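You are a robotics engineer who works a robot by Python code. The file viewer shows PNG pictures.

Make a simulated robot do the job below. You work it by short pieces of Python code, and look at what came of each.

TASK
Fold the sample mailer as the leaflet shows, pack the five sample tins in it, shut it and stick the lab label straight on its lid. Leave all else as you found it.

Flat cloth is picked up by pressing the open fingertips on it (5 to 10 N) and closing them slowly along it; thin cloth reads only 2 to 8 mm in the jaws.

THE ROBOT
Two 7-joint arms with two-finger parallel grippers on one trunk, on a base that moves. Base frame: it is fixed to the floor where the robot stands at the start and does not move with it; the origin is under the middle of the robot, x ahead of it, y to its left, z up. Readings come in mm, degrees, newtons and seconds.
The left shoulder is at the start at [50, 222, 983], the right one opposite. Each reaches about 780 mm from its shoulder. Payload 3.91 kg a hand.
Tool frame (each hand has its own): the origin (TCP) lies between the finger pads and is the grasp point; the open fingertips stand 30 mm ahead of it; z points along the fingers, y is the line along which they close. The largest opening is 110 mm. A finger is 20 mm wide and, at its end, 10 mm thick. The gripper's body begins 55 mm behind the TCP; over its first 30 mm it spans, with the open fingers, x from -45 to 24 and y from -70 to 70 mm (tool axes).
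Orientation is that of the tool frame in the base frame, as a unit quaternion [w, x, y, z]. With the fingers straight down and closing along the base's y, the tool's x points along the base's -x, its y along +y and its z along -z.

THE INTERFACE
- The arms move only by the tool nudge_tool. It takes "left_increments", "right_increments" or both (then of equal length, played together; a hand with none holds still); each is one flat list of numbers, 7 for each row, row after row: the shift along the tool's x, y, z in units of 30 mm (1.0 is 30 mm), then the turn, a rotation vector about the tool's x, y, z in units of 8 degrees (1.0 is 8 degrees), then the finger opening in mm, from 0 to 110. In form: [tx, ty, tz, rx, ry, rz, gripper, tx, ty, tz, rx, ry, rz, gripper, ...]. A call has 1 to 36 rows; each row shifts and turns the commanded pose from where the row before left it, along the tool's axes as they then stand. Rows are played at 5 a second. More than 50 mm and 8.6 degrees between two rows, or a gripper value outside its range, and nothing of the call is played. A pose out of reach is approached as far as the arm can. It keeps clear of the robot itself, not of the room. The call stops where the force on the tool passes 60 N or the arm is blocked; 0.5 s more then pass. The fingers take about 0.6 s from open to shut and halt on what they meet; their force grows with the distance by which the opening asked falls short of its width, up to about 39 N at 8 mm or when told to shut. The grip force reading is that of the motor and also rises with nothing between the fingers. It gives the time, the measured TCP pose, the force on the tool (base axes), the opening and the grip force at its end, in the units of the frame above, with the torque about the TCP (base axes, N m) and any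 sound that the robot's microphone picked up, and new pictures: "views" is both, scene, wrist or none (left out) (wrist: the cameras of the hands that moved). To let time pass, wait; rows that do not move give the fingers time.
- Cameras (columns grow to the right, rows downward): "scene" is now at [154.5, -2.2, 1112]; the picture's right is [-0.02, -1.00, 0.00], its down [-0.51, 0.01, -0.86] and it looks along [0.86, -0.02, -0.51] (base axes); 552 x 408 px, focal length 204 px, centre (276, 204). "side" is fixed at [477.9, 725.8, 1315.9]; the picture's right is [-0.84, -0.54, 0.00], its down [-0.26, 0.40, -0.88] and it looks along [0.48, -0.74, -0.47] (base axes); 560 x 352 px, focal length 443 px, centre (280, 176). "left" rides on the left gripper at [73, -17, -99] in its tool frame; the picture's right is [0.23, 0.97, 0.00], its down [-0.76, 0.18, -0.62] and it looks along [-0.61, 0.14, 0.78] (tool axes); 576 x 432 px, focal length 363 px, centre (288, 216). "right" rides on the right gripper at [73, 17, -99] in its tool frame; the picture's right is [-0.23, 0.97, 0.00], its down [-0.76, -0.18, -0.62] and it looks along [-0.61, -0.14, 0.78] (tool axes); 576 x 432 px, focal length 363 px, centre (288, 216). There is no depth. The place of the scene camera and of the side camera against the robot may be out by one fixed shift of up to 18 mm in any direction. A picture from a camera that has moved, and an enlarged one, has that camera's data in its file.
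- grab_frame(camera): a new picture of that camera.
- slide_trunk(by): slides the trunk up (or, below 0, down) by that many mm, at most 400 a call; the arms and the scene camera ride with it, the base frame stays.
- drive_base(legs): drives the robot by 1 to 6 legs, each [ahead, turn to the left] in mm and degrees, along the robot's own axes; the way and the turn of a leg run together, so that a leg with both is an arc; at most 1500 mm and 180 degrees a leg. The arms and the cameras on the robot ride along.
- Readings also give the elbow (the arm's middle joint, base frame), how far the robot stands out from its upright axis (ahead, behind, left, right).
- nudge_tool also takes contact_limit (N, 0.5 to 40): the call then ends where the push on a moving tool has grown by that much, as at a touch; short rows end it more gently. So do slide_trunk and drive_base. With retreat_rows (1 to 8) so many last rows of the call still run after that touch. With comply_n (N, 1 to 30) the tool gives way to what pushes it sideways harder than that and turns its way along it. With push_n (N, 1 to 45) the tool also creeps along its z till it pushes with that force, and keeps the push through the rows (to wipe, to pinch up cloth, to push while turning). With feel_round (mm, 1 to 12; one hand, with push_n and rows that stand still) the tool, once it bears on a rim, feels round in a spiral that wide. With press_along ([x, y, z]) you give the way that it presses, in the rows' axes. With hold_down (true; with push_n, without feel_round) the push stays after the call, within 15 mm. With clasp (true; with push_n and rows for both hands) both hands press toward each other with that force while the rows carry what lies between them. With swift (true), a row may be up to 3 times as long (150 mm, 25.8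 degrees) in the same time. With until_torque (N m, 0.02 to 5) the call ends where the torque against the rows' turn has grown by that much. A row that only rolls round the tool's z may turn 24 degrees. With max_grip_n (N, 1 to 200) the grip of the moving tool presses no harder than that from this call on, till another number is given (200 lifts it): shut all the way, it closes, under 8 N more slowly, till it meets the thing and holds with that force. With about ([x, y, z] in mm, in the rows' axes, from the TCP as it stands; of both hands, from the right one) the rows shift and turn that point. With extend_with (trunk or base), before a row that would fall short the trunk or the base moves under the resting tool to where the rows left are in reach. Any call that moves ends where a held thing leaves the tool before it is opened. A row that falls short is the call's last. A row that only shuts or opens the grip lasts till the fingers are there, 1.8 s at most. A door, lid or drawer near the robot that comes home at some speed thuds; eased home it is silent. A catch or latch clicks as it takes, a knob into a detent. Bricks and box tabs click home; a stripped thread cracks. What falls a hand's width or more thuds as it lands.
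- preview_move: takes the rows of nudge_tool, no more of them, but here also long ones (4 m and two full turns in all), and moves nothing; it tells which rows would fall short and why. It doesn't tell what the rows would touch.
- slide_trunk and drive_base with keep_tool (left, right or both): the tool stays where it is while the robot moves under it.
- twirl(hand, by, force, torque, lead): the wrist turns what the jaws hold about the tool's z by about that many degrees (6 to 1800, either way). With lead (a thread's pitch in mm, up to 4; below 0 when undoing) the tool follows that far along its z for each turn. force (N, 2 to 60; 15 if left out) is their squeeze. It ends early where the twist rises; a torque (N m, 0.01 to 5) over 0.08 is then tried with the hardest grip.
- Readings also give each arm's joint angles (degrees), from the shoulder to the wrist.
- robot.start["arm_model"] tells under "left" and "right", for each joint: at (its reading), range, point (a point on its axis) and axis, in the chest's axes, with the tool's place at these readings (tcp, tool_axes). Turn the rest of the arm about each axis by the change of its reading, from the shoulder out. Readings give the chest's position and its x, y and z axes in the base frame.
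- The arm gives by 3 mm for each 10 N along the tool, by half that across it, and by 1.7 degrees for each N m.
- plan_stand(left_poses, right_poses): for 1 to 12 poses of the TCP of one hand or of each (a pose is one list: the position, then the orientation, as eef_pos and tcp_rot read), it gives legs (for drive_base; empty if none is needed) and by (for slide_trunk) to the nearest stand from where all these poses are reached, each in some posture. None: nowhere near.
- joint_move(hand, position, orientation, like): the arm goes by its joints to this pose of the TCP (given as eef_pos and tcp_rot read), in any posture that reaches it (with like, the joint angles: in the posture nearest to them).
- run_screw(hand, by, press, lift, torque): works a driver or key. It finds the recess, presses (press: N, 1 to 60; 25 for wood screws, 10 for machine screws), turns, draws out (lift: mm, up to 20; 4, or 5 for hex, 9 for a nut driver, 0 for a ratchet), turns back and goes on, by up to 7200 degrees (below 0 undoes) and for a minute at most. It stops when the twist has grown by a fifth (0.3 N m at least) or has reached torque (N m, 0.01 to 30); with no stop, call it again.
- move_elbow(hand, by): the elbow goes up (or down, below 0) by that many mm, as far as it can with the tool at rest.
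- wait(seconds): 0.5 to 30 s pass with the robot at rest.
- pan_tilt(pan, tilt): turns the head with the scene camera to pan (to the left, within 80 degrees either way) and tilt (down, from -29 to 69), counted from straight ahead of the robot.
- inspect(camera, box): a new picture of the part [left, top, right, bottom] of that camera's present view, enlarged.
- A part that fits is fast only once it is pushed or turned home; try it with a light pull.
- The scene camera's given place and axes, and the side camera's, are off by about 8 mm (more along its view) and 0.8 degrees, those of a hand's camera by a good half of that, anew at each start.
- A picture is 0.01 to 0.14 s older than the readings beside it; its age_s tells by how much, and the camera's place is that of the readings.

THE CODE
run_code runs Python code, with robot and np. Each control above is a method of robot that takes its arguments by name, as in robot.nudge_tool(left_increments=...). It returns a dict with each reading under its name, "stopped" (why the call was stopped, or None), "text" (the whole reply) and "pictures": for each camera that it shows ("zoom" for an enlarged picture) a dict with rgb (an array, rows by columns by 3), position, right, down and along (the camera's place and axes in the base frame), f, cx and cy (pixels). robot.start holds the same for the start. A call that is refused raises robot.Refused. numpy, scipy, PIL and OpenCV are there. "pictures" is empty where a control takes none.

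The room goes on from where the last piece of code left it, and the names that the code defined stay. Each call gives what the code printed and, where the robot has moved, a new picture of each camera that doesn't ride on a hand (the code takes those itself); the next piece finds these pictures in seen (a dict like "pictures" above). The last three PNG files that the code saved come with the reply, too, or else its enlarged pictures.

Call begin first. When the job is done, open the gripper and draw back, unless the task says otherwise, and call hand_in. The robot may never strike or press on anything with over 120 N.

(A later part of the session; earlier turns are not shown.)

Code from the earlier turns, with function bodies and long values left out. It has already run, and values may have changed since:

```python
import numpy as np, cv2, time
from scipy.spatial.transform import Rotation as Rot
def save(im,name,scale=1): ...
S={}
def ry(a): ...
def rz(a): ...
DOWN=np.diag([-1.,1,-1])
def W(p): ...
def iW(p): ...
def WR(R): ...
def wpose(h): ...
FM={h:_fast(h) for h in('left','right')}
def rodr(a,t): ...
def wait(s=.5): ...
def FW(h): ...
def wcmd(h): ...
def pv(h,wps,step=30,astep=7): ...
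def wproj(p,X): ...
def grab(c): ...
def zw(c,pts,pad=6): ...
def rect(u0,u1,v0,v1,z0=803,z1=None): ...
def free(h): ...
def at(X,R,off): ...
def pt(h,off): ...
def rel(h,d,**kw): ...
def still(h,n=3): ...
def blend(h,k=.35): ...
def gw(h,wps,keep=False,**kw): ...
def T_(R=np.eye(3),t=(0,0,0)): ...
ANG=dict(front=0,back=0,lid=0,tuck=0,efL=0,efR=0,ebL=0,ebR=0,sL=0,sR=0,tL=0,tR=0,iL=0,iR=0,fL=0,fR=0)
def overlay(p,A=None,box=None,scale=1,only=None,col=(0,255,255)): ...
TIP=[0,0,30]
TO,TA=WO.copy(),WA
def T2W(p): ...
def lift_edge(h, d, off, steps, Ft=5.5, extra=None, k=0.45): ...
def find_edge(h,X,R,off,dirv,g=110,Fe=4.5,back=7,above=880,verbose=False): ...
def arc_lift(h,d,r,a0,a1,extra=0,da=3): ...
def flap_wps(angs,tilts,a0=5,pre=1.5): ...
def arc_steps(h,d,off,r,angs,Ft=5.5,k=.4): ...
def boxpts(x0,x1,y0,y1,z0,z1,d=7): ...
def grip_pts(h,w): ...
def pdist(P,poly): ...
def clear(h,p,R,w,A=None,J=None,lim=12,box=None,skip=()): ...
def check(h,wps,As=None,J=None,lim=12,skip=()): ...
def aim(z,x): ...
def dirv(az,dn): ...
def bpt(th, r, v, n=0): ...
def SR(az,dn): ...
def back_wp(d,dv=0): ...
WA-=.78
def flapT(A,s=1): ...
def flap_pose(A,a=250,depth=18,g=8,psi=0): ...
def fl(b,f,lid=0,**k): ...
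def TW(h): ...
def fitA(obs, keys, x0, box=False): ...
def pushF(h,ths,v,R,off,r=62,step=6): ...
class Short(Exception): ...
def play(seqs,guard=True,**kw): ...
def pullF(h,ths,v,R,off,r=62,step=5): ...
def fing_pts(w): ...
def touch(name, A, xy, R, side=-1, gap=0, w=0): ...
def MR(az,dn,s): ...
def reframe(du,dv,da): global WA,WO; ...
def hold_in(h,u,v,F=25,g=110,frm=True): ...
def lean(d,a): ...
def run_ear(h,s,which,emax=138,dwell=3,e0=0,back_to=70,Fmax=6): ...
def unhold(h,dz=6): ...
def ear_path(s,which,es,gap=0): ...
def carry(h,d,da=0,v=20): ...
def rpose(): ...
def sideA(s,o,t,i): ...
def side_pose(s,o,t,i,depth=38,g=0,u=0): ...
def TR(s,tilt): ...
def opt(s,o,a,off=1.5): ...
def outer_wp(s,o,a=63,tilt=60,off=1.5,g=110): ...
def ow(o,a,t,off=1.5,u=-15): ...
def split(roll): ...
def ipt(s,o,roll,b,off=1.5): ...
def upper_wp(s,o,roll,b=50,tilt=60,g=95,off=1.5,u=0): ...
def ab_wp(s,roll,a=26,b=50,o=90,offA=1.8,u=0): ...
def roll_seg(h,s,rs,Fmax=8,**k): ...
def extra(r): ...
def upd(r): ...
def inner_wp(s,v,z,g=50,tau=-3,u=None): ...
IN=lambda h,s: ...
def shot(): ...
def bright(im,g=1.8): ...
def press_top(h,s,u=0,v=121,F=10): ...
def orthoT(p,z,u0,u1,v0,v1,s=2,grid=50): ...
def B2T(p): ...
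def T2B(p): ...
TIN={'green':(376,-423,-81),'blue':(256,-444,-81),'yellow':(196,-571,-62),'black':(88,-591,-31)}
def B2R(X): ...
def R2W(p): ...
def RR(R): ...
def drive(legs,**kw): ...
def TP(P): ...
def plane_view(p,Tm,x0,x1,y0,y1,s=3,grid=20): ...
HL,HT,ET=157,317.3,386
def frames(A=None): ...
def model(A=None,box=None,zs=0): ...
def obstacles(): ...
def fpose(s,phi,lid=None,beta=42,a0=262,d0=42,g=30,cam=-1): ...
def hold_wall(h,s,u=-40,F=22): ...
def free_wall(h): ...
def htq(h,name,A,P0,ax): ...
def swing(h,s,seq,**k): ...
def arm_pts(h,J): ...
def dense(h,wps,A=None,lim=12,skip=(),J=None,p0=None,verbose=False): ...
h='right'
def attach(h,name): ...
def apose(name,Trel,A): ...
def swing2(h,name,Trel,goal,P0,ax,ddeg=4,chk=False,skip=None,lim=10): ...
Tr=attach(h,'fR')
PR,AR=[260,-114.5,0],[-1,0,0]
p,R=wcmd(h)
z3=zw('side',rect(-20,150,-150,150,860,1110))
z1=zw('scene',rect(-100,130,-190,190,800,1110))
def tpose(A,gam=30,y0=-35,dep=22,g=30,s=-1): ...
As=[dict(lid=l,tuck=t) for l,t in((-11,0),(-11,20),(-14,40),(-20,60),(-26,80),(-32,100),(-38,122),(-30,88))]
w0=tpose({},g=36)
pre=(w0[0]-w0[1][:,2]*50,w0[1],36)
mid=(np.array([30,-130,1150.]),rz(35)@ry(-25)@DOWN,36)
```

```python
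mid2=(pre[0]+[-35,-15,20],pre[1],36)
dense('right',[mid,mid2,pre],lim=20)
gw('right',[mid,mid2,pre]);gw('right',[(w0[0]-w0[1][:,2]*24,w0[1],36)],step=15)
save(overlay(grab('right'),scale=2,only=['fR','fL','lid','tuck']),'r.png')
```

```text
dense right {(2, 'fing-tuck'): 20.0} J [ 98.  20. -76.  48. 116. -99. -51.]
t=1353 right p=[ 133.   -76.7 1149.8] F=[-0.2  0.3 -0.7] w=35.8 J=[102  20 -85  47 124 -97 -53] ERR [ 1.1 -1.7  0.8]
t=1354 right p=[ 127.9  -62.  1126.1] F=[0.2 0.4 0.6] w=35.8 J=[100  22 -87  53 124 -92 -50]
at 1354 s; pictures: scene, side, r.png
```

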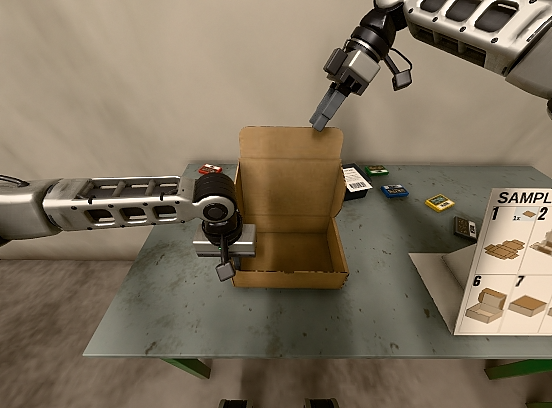

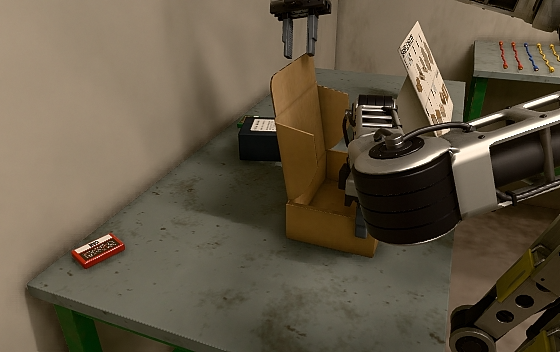

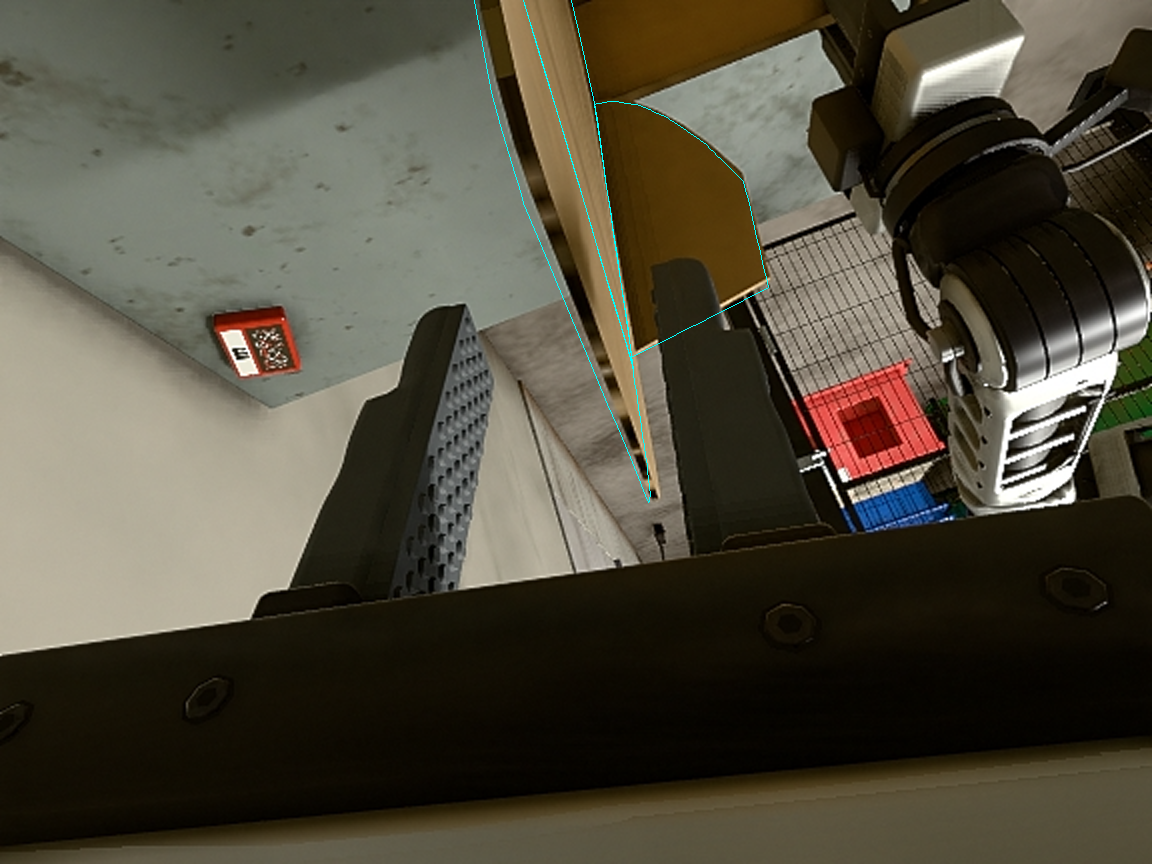

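```python
gw(h,[w0],step=10,quiet=True);gw(h,[(None,None,8)]*3,keep=True,quiet=True)
gw(h,[(None,None,1)]*4,keep=True,quiet=True,max_grip_n=14);print(S[h+'_width'],S[h+'_grip_force'],FW(h))
Tr=attach(h,'tuck');PT,AT=[HT,0,0],[0,-1,0]
for l,t in((-11,20),(-14,40),(-20,60),(-26,80)):
    swing2(h,'tuck',Tr,dict(lid=l,tuck=t),PT,AT)
print(np.round(B2T(S['right_elbow'])),clear('right',*wpose('right'),3,None,np.array(S['right_joint angles']),25))
z3=zw('side',rect(-20,200,-150,150,860,1110));save(overlay(z3,scale=1.5,only=['lid','tuck','fL','fR']),'sd.png')
```

```text
2.3 14.4 [ 0.3 -0.7 -0.6]
{'lid': -11, 'tuck': 20} [-1.4 -0.8  1.2] [-0.   0.3  0.1] tq -0.230 2.7 [101.  35. -89.  85. 111. -70. -42.] other [0.3 0.6 0.5]
{'lid': -14, 'tuck': 40} [-1.4  1.4  2.4] [-0.   0.3  0.1] tq -0.264 2.7 [102.  42. -93. 103.  94. -55. -34.] other [ 1.8 -1.   0.4]
{'lid': -20, 'tuck': 60} [-2.3  1.   3.9] [-0.1  0.1 -0. ] tq -0.208 2.4 [100.  46. -95. 112.  71. -46. -24.] other [ 0.5 -2.  -0.1]
{'lid': -26, 'tuck': 80} [-0.4 -0.   3.1] [-0.   0.1 -0. ] tq -0.234 2.4 [ 92.  48. -96. 118.  40. -42. -10.] other [1.3 0.1 0. ]
[-164. -475. 1188.] ['fing-tuck -1']
at 1367 s; pictures: scene, side, sd.png
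```

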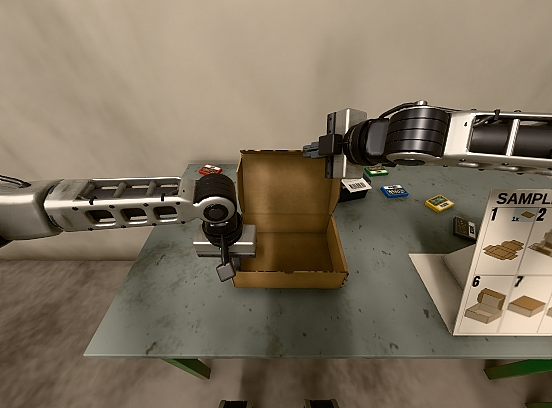

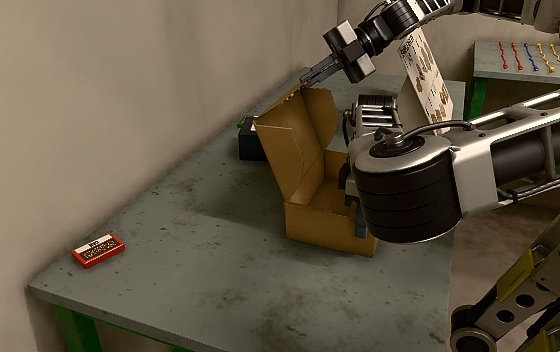

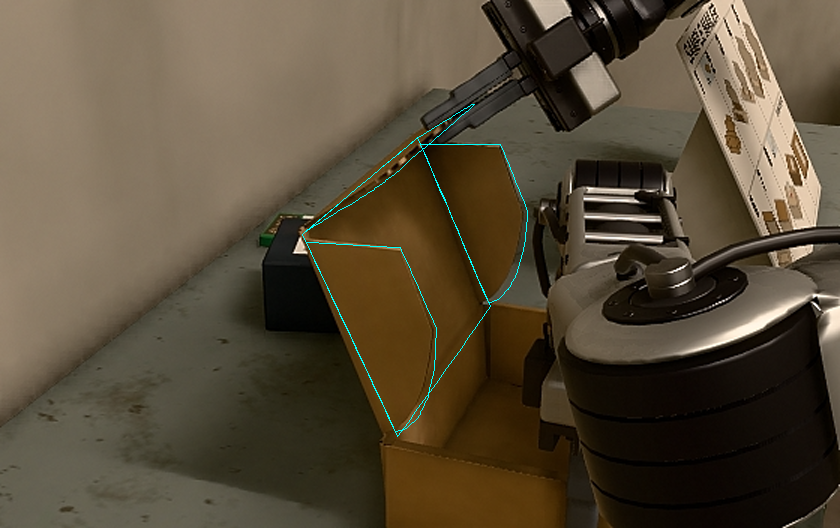

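```python
def cl(h,lim=25,skip=()): return clear(h,*wpose(h),S[h+'_width'],None,np.array(S[h+'_joint angles']),lim,skip=skip)
def leafd(h):
    P=arm_pts(h,np.array(S[h+'_joint angles']));return round(pdist(P,obstacles()['leaf']).min()-55)
for l,t in((-32,98),(-36,110),(-40,120)):
    swing2(h,'tuck',Tr,dict(lid=l,tuck=t),PT,AT);print(np.round(B2T(S['right_elbow'])),cl(h,skip=('tuck',)),leafd(h))
    if leafd(h)<30: break
z3=zw('side',rect(-20,200,-150,150,860,1110));save(overlay(z3,scale=1.5,only=['lid','tuck','fL','fR']),'sd0.png')
wait(2)
swing2(h,'tuck',Tr,dict(lid=-36,tuck=88),PT,AT)
gw(h,[(None,None,36)]*4,keep=True,quiet=True,max_grip_n=200);wait(1)
save(overlay(grab('right'),scale=2,only=['fR','fL','lid','tuck']),'r.png')
z3=zw('side',rect(-20,200,-150,150,860,1110));save(overlay(z3,scale=1.5,only=['lid','tuck','fL','fR']),'sd.png')
```

```text
{'lid': -32, 'tuck': 98} [-1.   2.6  4.9] [-0.  -0.1 -0.1] tq -0.203 2.3 [ 80.  48. -93. 119.  14. -41.  -3.] other [ 0.8 -1.6  0.5]
[-168. -477. 1143.] [] 58
{'lid': -36, 'tuck': 110} [ 0.4 -0.3  5. ] [ 0.  -0.2 -0. ] tq -0.164 2.5 [ 71.  48. -90. 117.  -5. -40.   2.] other [-0.1 -0.7  1.1]
[-176. -474. 1111.] ['body-fR 24'] 45
{'lid': -40, 'tuck': 120} [-0.4  0.7  5. ] [ 0.1 -0.1 -0. ] tq -0.209 2.5 [ 64.  46. -87. 114. -19. -38.   6.] other [0.5 0.6 0.2]
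[-180. -471. 1086.] ['body-fR 17', 'arm-leaf 33'] 35
{'lid': -36, 'tuck': 88} [0.8 1.8 2.1] [ 0.1 -0.2 -0.1] tq 0.049 2.6 [  94.   45. -100.  111.   44.  -37.  -12.] other [-0.  -1.2 -0.3]
at 1380 s; pictures: scene, side, sd0.png, r.png, sd.png
```

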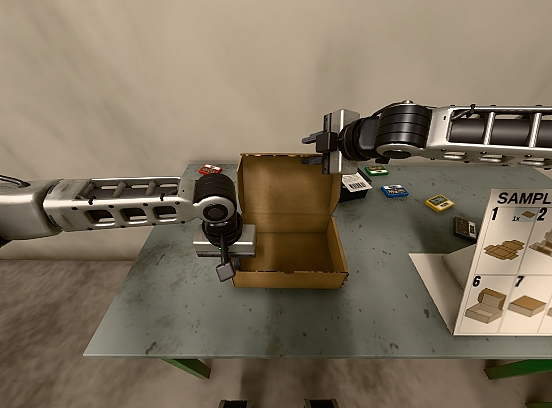

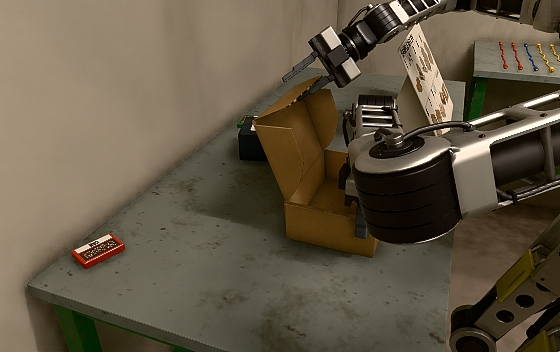

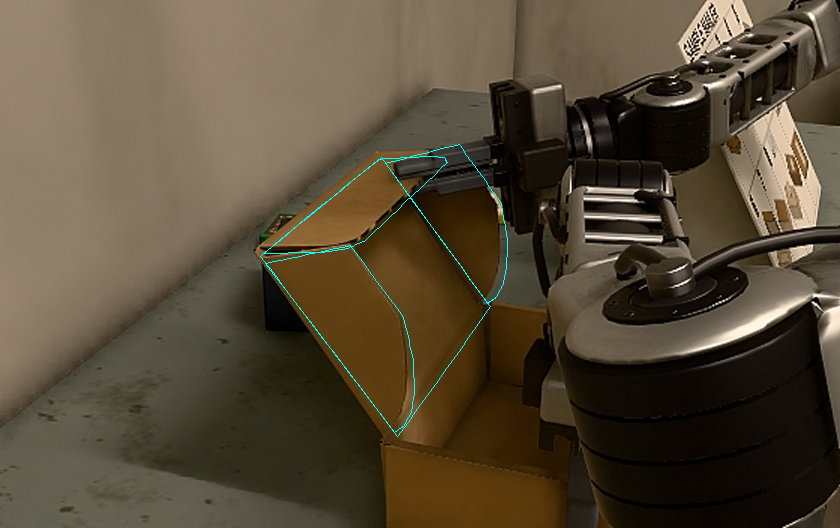

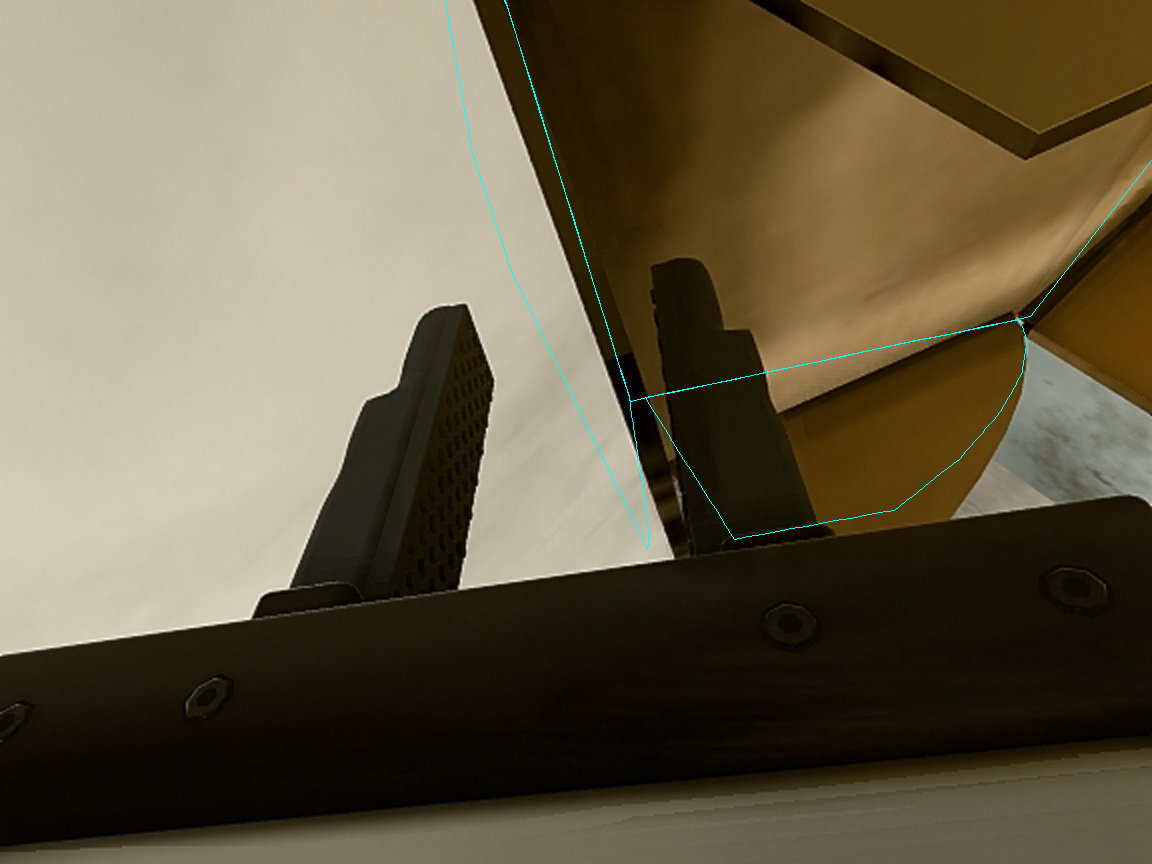

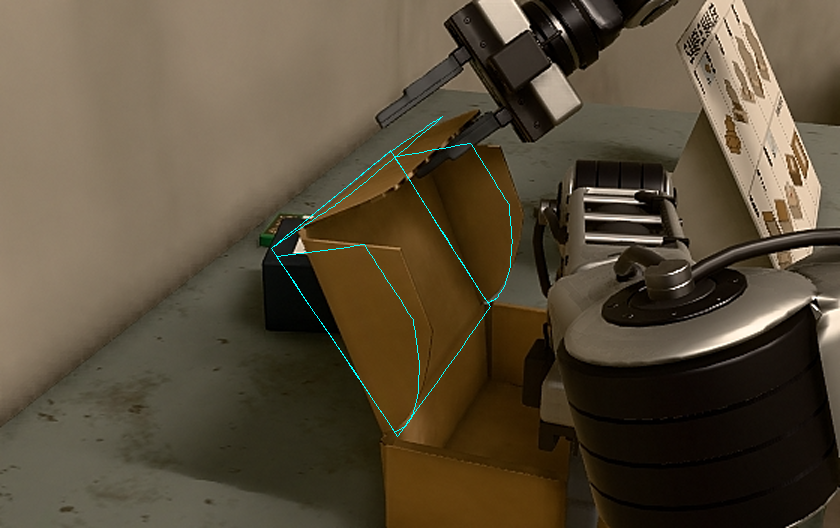

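```python
gw(h,[(None,None,56)]*2,keep=True,quiet=True)
p,R=wcmd(h);gw(h,[(p-R[:,2]*75,R,56)],quiet=True,step=12)
ANG.update(lid=-25,tuck=86)
wr=[(np.array([-20,-150,1100.]),rz(20)@ry(-20)@DOWN,110),(np.array([-60,-190,1060.]),DOWN,110)]
dense('right',wr,lim=20);gw('right',wr,quiet=True)
free_wall('left');gw('left',[(np.array([-70,260,1020.]),DOWN,110)],quiet=True)
z3=zw('side',rect(-20,200,-150,150,860,1110));save(overlay(z3,scale=1.5,only=['lid','tuck','fL','fR']),'sd.png')
z1=zw('scene',rect(-100,130,-190,190,800,1110));save(overlay(z1,scale=2),'s.png')
```

```text
dense right {} J [105.  57. -93. 122. 102. -94.  66.]
at 1390 s; pictures: scene, side, sd.png, s.png
```

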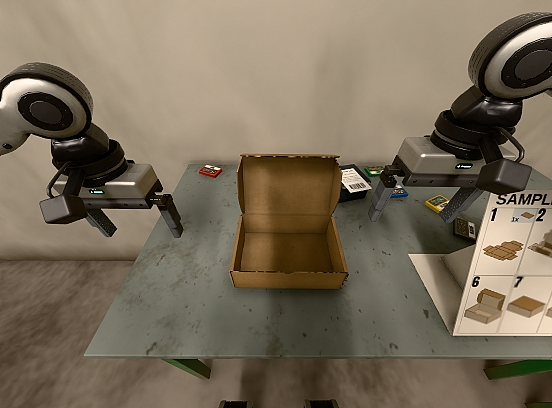

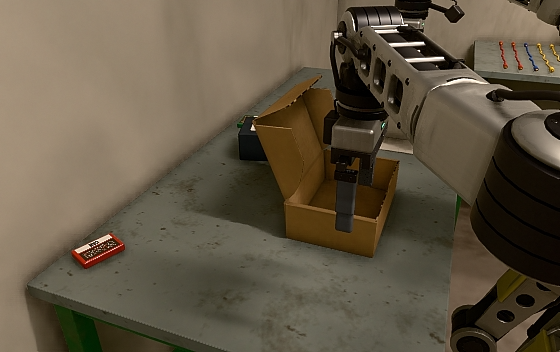

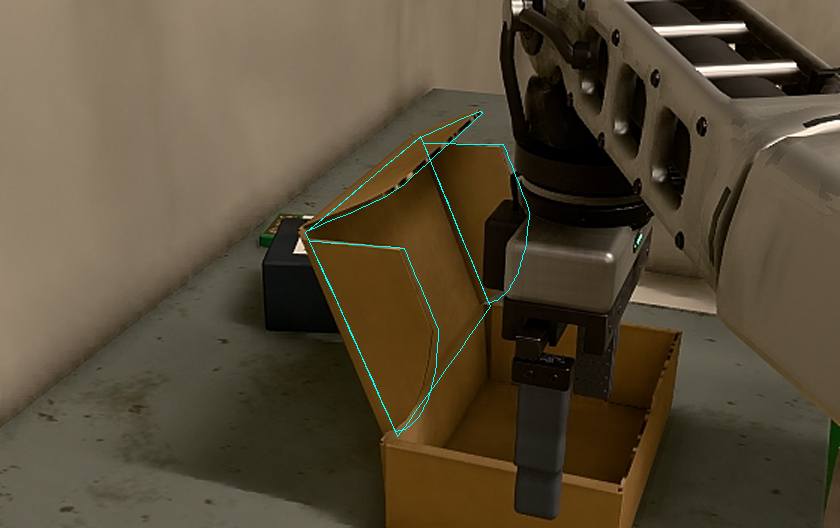

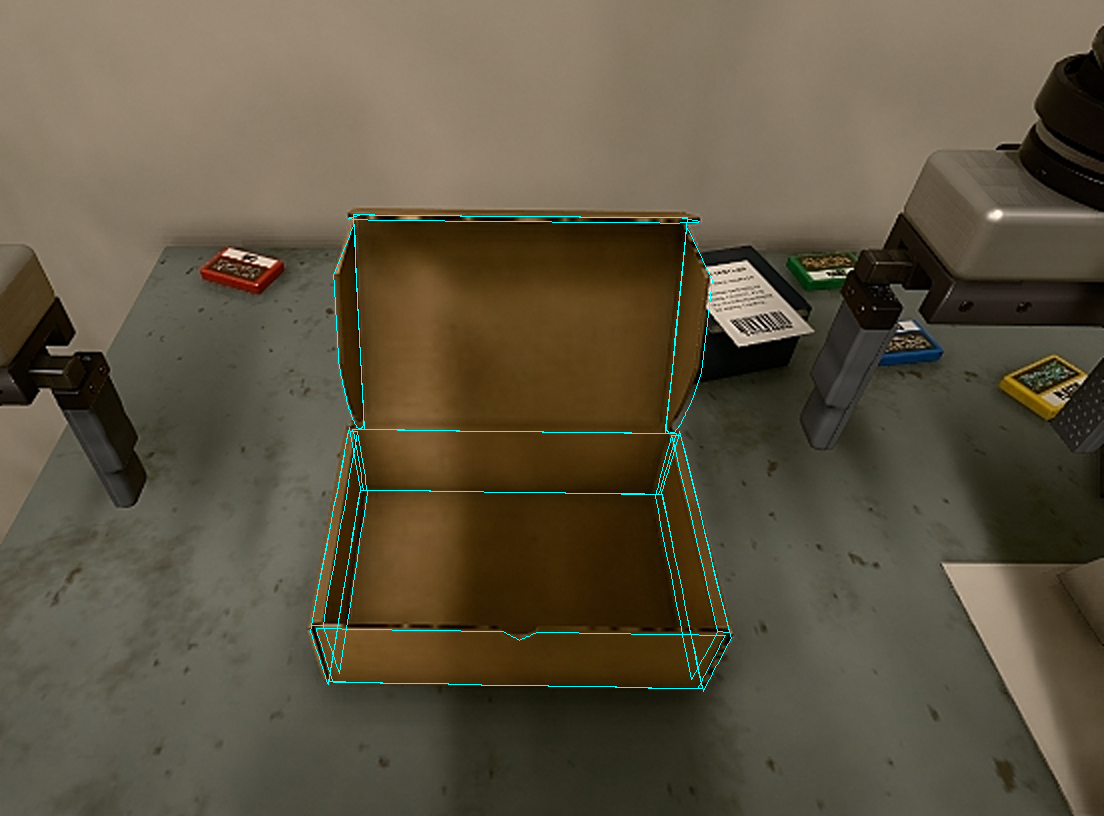

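```python
ANG.update(lid=-26,tuck=87)
gw('right',[(np.array([-90,-200,1060.]),DOWN,50)],quiet=True)
t0=S['t'];drive([[55,0]]);print(S['t']-t0)
t0=S['t'];r=drive([[50,0]]);print(S['t']-t0)
print(r['text'][:300]);print(cl('right',30),cl('left',30),leafd('right'))
z1=zw('scene',rect(-100,130,-190,190,800,1110));save(overlay(z1,scale=2),'s.png')
```

```text
drive None t 1392.2 (array([-390.2,  -54. ,    0. ]), 2.0600000000000005)
1.2000000000000455
drive None t 1393.6 (array([-338.7,  -53. ,    0. ]), 1.7599999999999998)
1.3999999999998636
t: 1393.6
left_eef_pos: [761.9, 269.4, 1019.4]
left_tcp_rot: [0.002, -0.09, 0.996, 0.0]
left_ft_force: [-0.6, -0.3, 0.6]
left_wrist_torque: [0.02, -0.02, -0.01]
left_width: 110.0
left_grip_force: 0.1
left_joint angles: [85.4, 63.6, -78.8, 123.7, 92.2, -96.9, 59.0]
left_elbow: [556.5, 467.9, 1174.2]

[] [] 118
at 1394 s; pictures: scene, side, s.png
```

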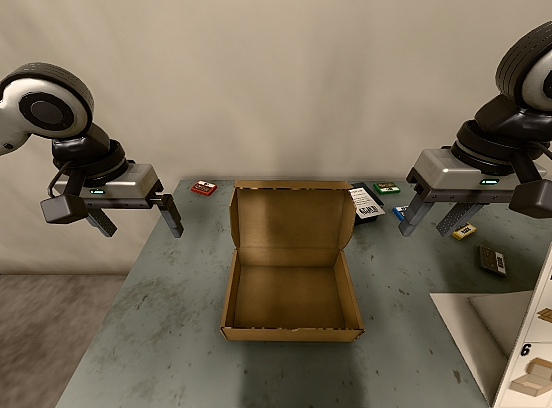

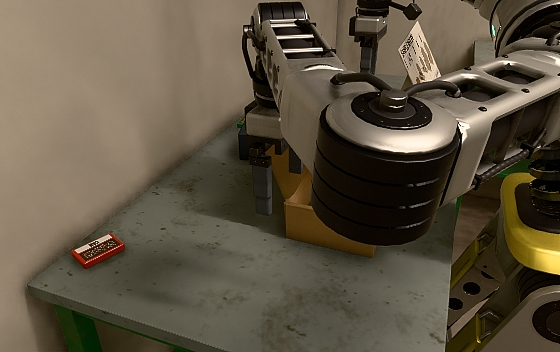

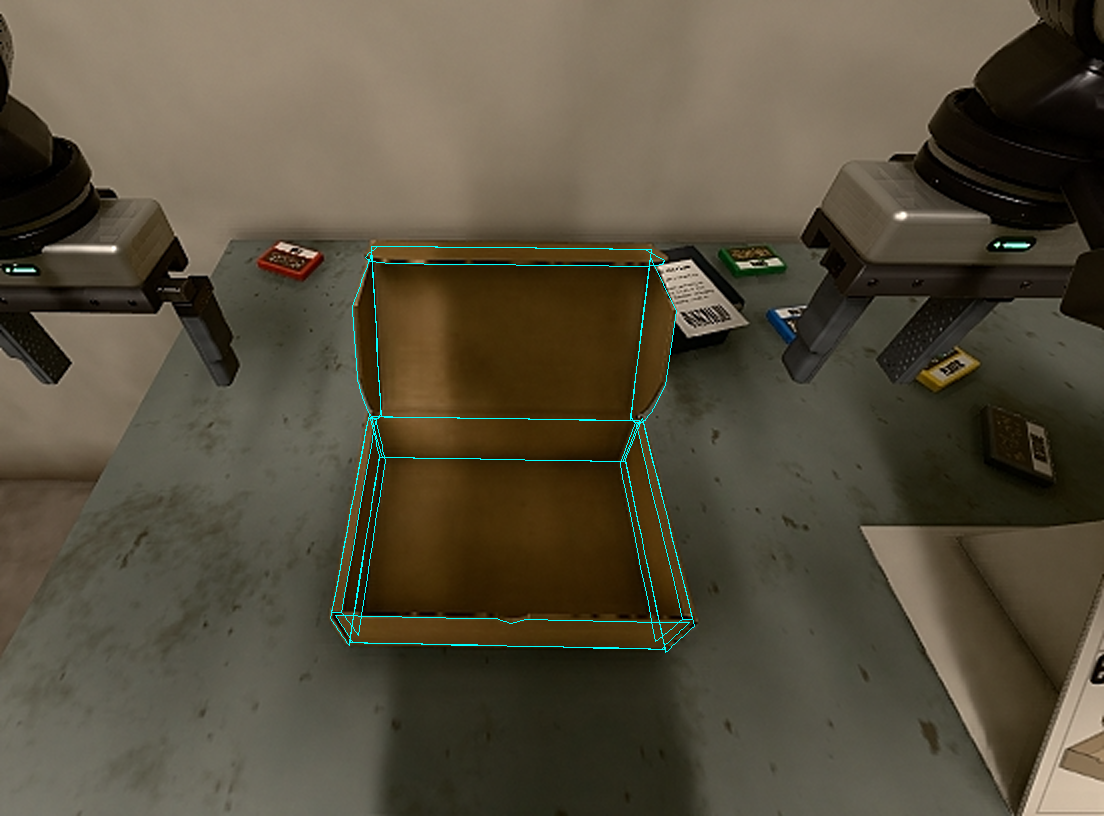

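```python
zr=zw('scene',TP([[300,170,800],[420,320,830],[300,320,800],[420,170,830]]));save(orthoT(zr,817,290,440,160,330,5,20),'o.png')
def TRo(R): return rz(TA-WA)@R
def gpose(u,v,az,tilt,g=110,z=805.5):
    R=TRo(rz(az)@ry(-tilt)@DOWN);zz=z+10*np.sin(np.radians(abs(tilt)))
    X=T2W([u,v,zz])+R[:,2]*[1,1,0]*6
    return (at(X,R,TIP),R,g)
for n,az,tls in(('blue',9,(0,10,20)),('green',9,(25,35,45)),('yellow',28,(0,10,20)),('yellow',-62,(0,15)),('black',-121,(10,25,35)),('black',-31,(0,-20)),('black',59,(0,-20))):
    u,v_,th=TIN[n]
    for tl in tls:
        print(n,az,tl,end=' ');check('right',[gpose(u,v_,az,tl)],lim=3)
```

```text
blue 9 0 0 [ 269. -387.  835.] J [ 73  27 -83  17  86 -75 -18]  ['fing-disp 32', 'body-disp 36', 'arm-leaf -13']
blue 9 10 0 [ 265. -387.  837.] J [ 70  43 -84  46  86 -64  -4]  ['fing-disp 31', 'body-disp 36', 'arm-leaf -25']
blue 9 20 0 [ 261. -388.  837.] J [ 67  52 -84  60  83 -52   2]  ['fing-disp 31', 'body-disp 37', 'arm-leaf -36']
green 9 25 0 [ 380. -369.  837.] J [ 74   3 -74   2 103 -54 -50] IKERR 232 32 []
green 9 35 0 [ 376. -370.  836.] J [ 70  18 -69   2  99 -42 -41] IKERR 24 3 ['body-disp 40', 'arm-leaf 13']
green 9 45 0 [ 373. -370.  834.] J [ 63  33 -74  28  98 -28 -27]  ['body-disp 36', 'arm-leaf -52']
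yellow 28 0 0 [ 207. -513.  835.] J [ 70  42 -82  19  91 -74 -50]  ['arm-leaf -25']
yellow 28 10 0 [ 203. -515.  837.] J [ 67  54 -81  37  97 -66 -46]  ['arm-leaf -35']
yellow 28 20 0 [ 200. -516.  837.] J [ 62  61 -79  45 106 -57 -50]  ['arm-leaf -47']
yellow -62 0 0 [ 207. -513.  835.] J [ 70  42 -83  19  91 -74  40]  ['arm-leaf -25']
yellow -62 15 0 [ 204. -507.  837.] J [ 69  56 -88  54  75 -64  67]  ['arm-leaf -30']
black -121 10 0 [ 101. -527.  837.] J [ 68  70 -90  68  82 -73 124]  ['fing-leafback 26', 'arm-leaf -40']
black -121 25 0 [ 104. -522.  837.] J [ 68  63 -92  67  69 -83 133]  ['fing-leafback 27', 'arm-leaf -42']
black -121 35 0 [ 106. -519.  836.] J [ 68  57 -93  64  63 -89 136]  ['fing-leafback 29', 'arm-leaf -45']
black -31 0 0 [  99. -531.  835.] J [ 66  73 -89  66  92 -67  26]  ['arm-leaf -46']
black -31 -20 0 [ 106. -535.  837.] J [ 68  49 -86  19  98 -92   2]  ['arm-leaf -38']
black 59 0 0 [  99. -531.  835.] J [ 66  73 -89  66  92 -67 -64]  ['fing-leafback 25', 'arm-leaf -46']
black 59 -20 0 [ 103. -524.  837.] J [ 69  65 -93  68  74 -79 -50]  ['fing-leafback 27', 'arm-leaf -37']
at 1394 s; pictures: o.png
```

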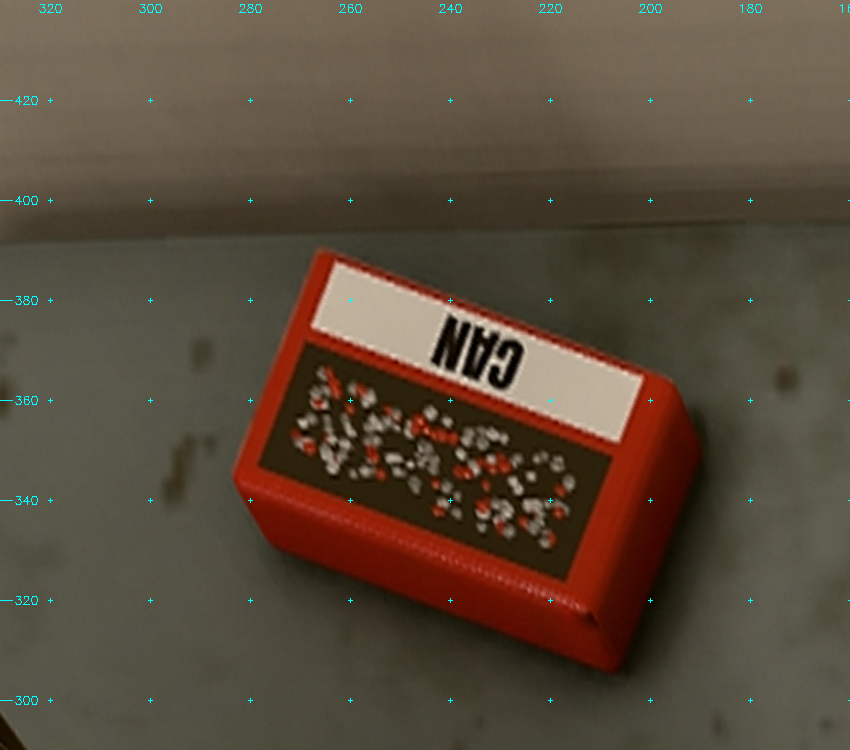

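```python
TIN['red']=(354,239,-109.5)
def fk2(h,J,base):
    A,Pn,at_,tcp,ta,_=FM[h];R,t=base[0].copy(),base[1].copy();pts=np.zeros((7,3));axs=np.zeros((7,3))
    for i in range(7):
        pts[i]=R@Pn[i]+t;axs[i]=R@A[i]
        Rj=rodr(A[i],np.radians(J[i]-at_[i]));t=t+R@(Pn[i]-Rj@Pn[i]);R=R@Rj
    return R@tcp+t,R@ta,pts,axs
def ik_fix(h,P,R,J0,base,fixj=2,it=25):
    rg=FM[h][5];J=np.array(J0,float);m=np.ones(7);m[fixj]=0
    for k in range(it):
        p,Rc,pts,axs=fk2(h,J,base);e=np.r_[(P-p)/200,Rot.from_matrix(R@Rc.T).as_rotvec()];n=np.linalg.norm(e)
        if n<2e-3:break
        if n>.5:e=e*.5/n
        Jm=np.vstack([np.cross(axs,p-pts).T/200,axs.T])*m
        J=np.clip(J+np.degrees(Jm.T@np.linalg.solve(Jm@Jm.T+5e-4*np.eye(6),e)),rg[:,0],rg[:,1])
    return J,n,pts
def baseT(u,v,a,zc): return rz(TA+a),T2B([u,v,zc])
def armclear(pts,OB):
    s_,a,b=iW(pts[1]),iW(pts[3]),iW(pts[5]);P=np.vstack([np.linspace(a,b,14),np.linspace(s_,a,12)])
    return {n:pdist(P,poly).min()-55 for n,poly in OB.items()}
def sweep(h,w,base,J3s=(-70,-90,-110,-125,-140),J0=None):
    OB={'leaf':obstacles()['leaf']};M=model();OB.update({k:M[k] for k in('tuck','fR','fL','lid')});out=[]
    J=np.array([80,45,-80,60,85,-60,0.]) if J0 is None else np.array(J0,float)
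    for j3 in J3s:
        J[2]=j3;Jn,e,pts=ik_fix(h,W(w[0]),WR(w[1]),J,base)
        if e<.01:
            J=Jn.copy();c=armclear(pts,OB);out.append((j3,round(c['leaf']),round(min(c[k] for k in c if k!='leaf')),np.round(Jn).astype(int).tolist()))
    return out
import time
t0=time.time()
for st in [(-339,-53,1.8,1238),(-320,40,0,1238),(-320,40,0,1180)]:
    print('stand',st)
    for n,az,tl in(('blue',9,20),('green',9,45),('yellow',-62,35),('black',-121,25)):
        o=sweep('right',gpose(*TIN[n][:2],az,tl),baseT(*st));print(' ',n,[x[:3] for x in o],o[-1][3] if o else None)
for st in [(-330,-400,0,1180),(-330,-400,0,1100),(-330,-480,0,1150)]:
    print('stand L',st)
    for n,az,tl in(('blue',9,20),('green',9,45),('yellow',-62,35),('black',-121,30)):
        o=sweep('left',gpose(*TIN[n][:2],az,tl),baseT(*st),J3s=(-60,-80,-100,-120));print(' ',n,[x[:3] for x in o],o[1][3] if len(o)>1 else None)
print(time.time()-t0)
```

```text
stand (-339, -53, 1.8, 1238)
  blue [(-70, -26, 228), (-90, -5, 229), (-110, 17, 229), (-125, 32, 228), (-140, 46, 226)] [84, 39, -140, 50, 133, -28, -13]
  green [] None
  yellow [(-70, -45, 234), (-90, -28, 234), (-110, -9, 234), (-125, 5, 234), (-140, 20, 234)] [84, 46, -140, 62, 65, -42, 111]
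  black [(-70, -39, 280), (-90, -22, 281), (-110, -5, 281), (-125, 8, 280), (-140, 20, 277)] [85, 50, -140, 58, 97, -60, 134]
stand (-320, 40, 0, 1238)
  blue [(-70, -15, 182), (-90, -2, 186), (-110, 11, 187), (-125, 21, 186), (-140, 31, 183)] [77, 39, -140, 32, 156, -38, -40]
  green [] None
  yellow [(-70, -43, 210), (-90, -27, 212), (-110, -11, 211), (-125, 0, 209), (-140, 12, 206)] [79, 47, -140, 47, 79, -31, 90]
  black [(-70, -31, 231), (-90, -19, 233), (-110, -7, 233), (-125, 1, 231), (-140, 9, 227)] [77, 48, -140, 35, 111, -57, 111]
stand (-320, 40, 0, 1180)
  blue [(-70, -43, 199), (-90, -26, 202), (-110, -8, 202), (-125, 6, 201), (-140, 20, 198)] [90, 46, -140, 46, 141, -38, -29]
  green [] None
  yellow [(-70, -49, 220), (-90, -45, 221), (-110, -31, 220), (-125, -17, 219), (-140, -4, 216)] [91, 54, -140, 59, 73, -39, 90]
  black [(-70, -45, 247), (-90, -38, 249), (-110, -26, 248), (-125, -15, 247), (-140, -4, 243)] [90, 55, -140, 49, 101, -63, 116]
stand L (-330, -400, 0, 1180)
  blue [(-60, 54, 68), (-80, 63, 59), (-100, 68, 68), (-120, 68, 90)] [67, -10, -80, 39, 47, -71, 63]
  green [] None
  yellow [(-60, 54, 57), (-80, 63, 41), (-100, 64, 45), (-120, 61, 75)] [61, -6, -80, 54, 61, -48, -4]
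  black [(-60, 25, 90), (-80, 32, 77), (-100, 35, 81), (-120, 35, 105)] [63, -15, -80, 42, 88, -70, -71]
stand L (-330, -400, 0, 1100)
  blue [(-60, 84, 29), (-80, 88, 19), (-100, 86, 30), (-120, 78, 65)] [75, -6, -80, 50, 53, -81, 66]
  green [(-80, 39, 94), (-120, 36, 98)] [77, -23, -120, 4, 75, -45, 59]
  yellow [(-60, 82, 28), (-80, 85, 1), (-100, 80, 11), (-120, 69, 54)] [69, -2, -80, 64, 65, -55, 3]
  black [(-60, 58, 56), (-80, 62, 38), (-100, 57, 45), (-120, 46, 80)] [71, -11, -80, 54, 94, -74, -62]
stand L (-330, -480, 0, 1150)
  blue [(-60, 71, 46), (-80, 78, 34), (-100, 82, 48), (-120, 82, 84)] [68, 8, -80, 62, 50, -77, 65]
  green [(-60, 46, 84), (-80, 53, 76), (-100, 53, 78), (-120, 49, 91)] [67, -2, -80, 35, 27, -51, 66]
  yellow [(-60, 66, 47), (-80, 73, 24), (-100, 71, 31), (-120, 67, 71)] [63, 11, -80, 74, 64, -52, -1]
  black [(-60, 48, 68), (-80, 55, 46), (-100, 55, 54), (-120, 55, 96)] [64, 4, -80, 67, 90, -73, -64]
1.3667881488800049
at 1394 s; pictures: none, as the robot has not moved
```

```python
h='left'
for tl in (30,35,40):
    w=gpose(354,239,-19.5,tl);print(tl,end=' ');check(h,[w],lim=20)
w=gpose(354,239,-19.5,38)
pre=(w[0]+[-25,8,60],w[1],110);mid=(np.array([200,300,980.]),TRo(rz(-15)@ry(-25)@DOWN),110)
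dense(h,[mid,pre,w],lim=20,verbose=True);pv(h,[mid,pre,w])
```

```text
30 0 [368. 299. 836.] J [ 70  12 -65   8  84 -48 -35]  ['fing-table 5']
35 0 [366. 299. 836.] J [ 65  22 -68  28  83 -43 -24]  ['fing-table 6']
40 0 [365. 300. 835.] J [ 63  26 -69  36  84 -37 -22]  ['fing-table 5']
0 [200. 300. 980.] [ 80.  60. -82. 101.  74. -67.  25.]
1 [340. 308. 895.] [ 66.  38. -71.  57.  76. -45.  -6.]
2 [365. 300. 835.] [ 63.  24. -65.  33.  80. -40. -23.]
dense left {(2, 'fing-table'): 5.0} J [ 63.  24. -65.  33.  80. -40. -23.]
every row is in reach
at 1394 s; pictures: scene, side
```

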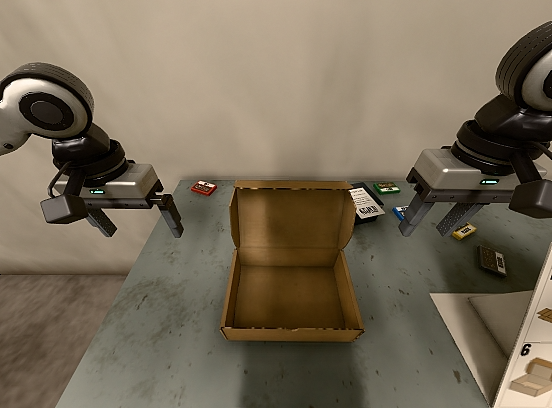

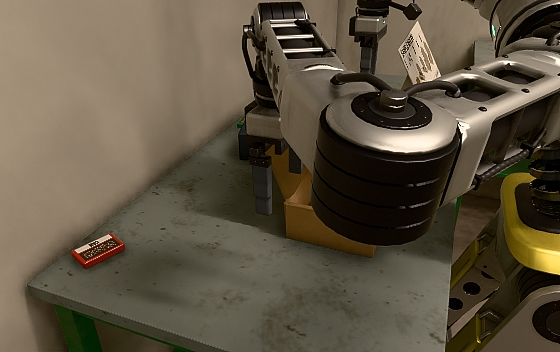

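```python
gw(h,[mid,pre])
def tin_overlay(p,t,scale=2,H=17):
    u,v_,th=t;im=cv2.resize(p['rgb'],None,fx=scale,fy=scale,interpolation=cv2.INTER_CUBIC)
    for zz,col in((800+H,(0,255,255)),(800,(255,0,255))):
        P=np.array([T2W(rz(th)@[a,b,zz]+[u,v_,0]) for a,b in((-37,-24),(37,-24),(37,24),(-37,24))])
        cv2.polylines(im,[np.round(wproj(p,P)*scale).astype(np.int32)],True,col,1)
    return im
p=grab(h);save(tin_overlay(p,TIN['red']),'l.png');save(orthoT(p,817,290,440,160,330,4,20),'o.png')
```

```text
t=1396 left p=[335.  308.7 896.9] F=[-0.2  0.   0. ] w=110.0 J=[ 69  40 -78  60  79 -43  -3] ERR [-5.3  1.1  1.6]
at 1396 s; pictures: scene, side, l.png, o.png
```

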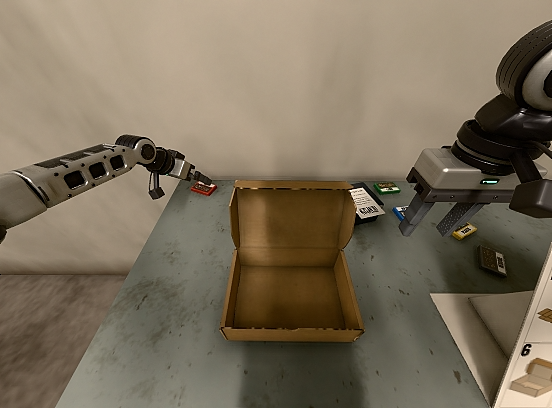

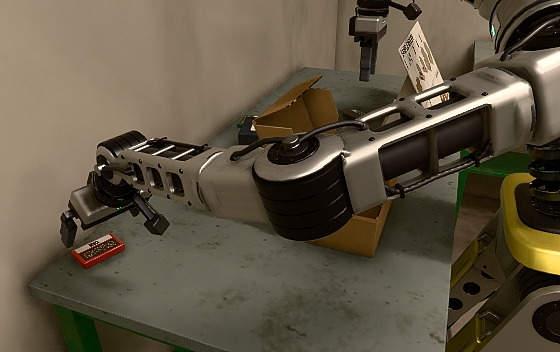

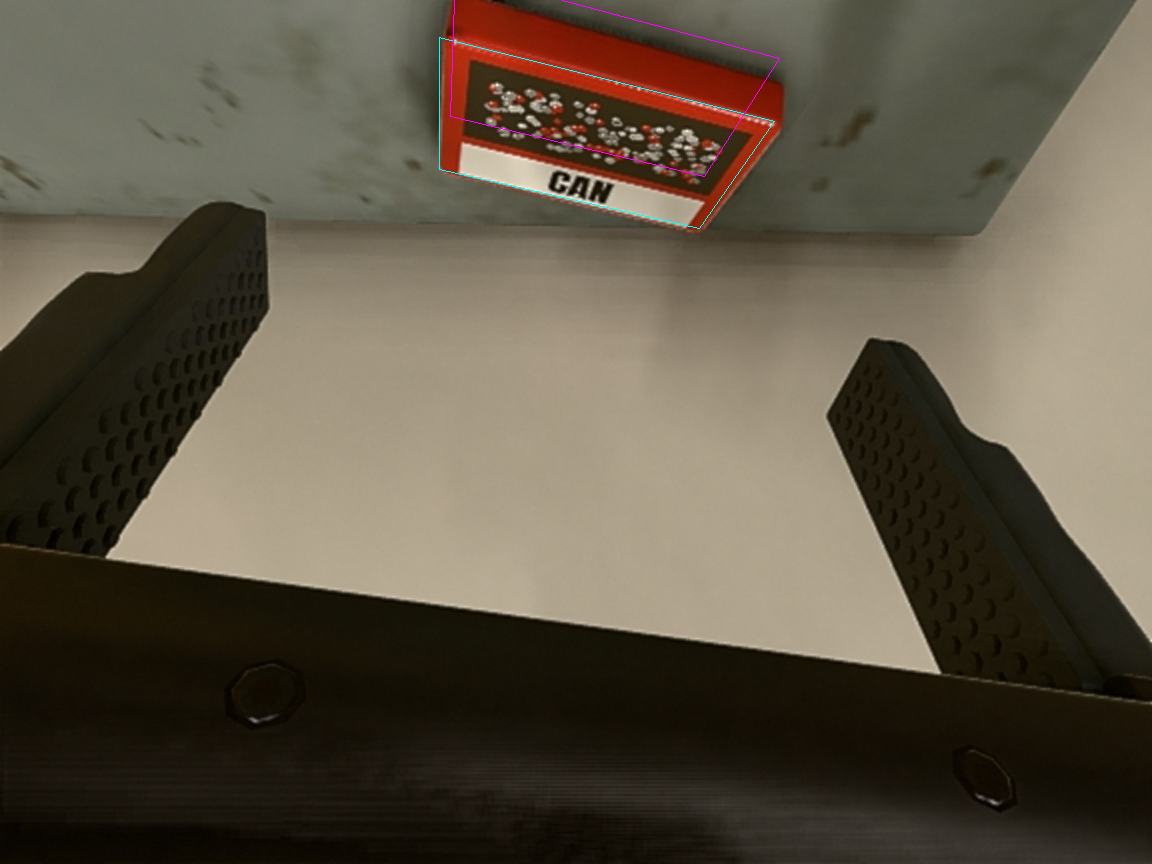

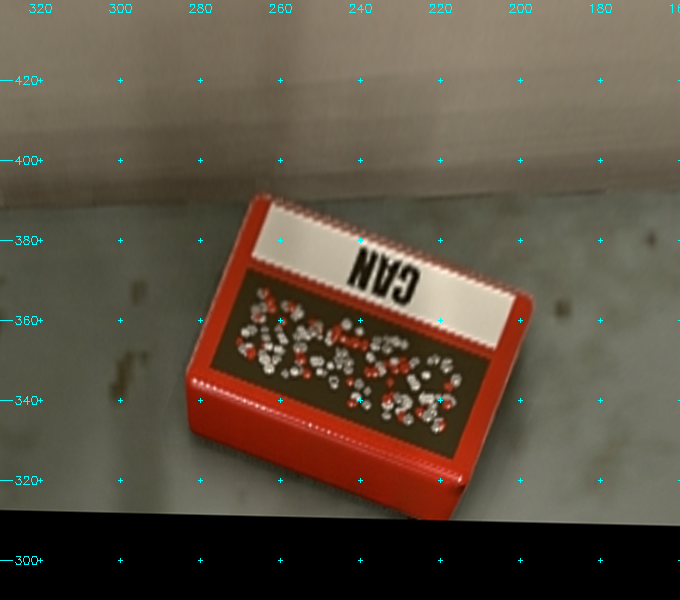

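```python
def down_touch(h,maxd=8,F=2.5,stepmm=1):
    f0=still(h)
    for i in range(int(maxd/stepmm)):
        rel(h,[0,0,-stepmm],quiet=True);f=still(h)-f0
        if f[2]>F: print('touch at',pt(h,TIP),f);return True
    print('no touch',pt(h,TIP));return False
def goto_acc(h,w,step=10):
    gw(h,[w],step=step,quiet=True)
    e=np.array(w[0])-wpose(h)[0]
    if np.linalg.norm(e)>1.8 and free(h):
        blend(h,1);gw(h,[w],step=step,quiet=True,keep=True)
    return np.round(np.array(w[0])-wpose(h)[0],1)
def grip(h,F=20):
    gw(h,[(None,None,0)]*6,keep=True,max_grip_n=F,quiet=True);print('grip w',S[h+'_width'],S[h+'_grip_force'],FW(h))
w=gpose(355.5,239.5,-20.5,38,z=808)
print(goto_acc(h,(w[0]+[0,0,25],w[1],110),15),goto_acc(h,w))
down_touch(h,10);rel(h,[0,0,2.5],quiet=True)
save(grab(h)['rgb'],'l0.png',1.5)
grip(h)
rel(h,[-8,3,30],quiet=True,step=10);print(still(h),S[h+'_width'])
save(grab(h)['rgb'],'l.png',1.5)
```

```text
[0.7 0.2 1.2] [-1.4  2.7 -1.6]
touch at [383.8 290.9 805.5] [-2.5 -0.4  3.4]
grip w 77.1 17.3 [-0.6  0.5 -1.1]
[ 0.6 -0.2 -1.2] 77.1
at 1415 s; pictures: scene, side, l0.png, l.png
```

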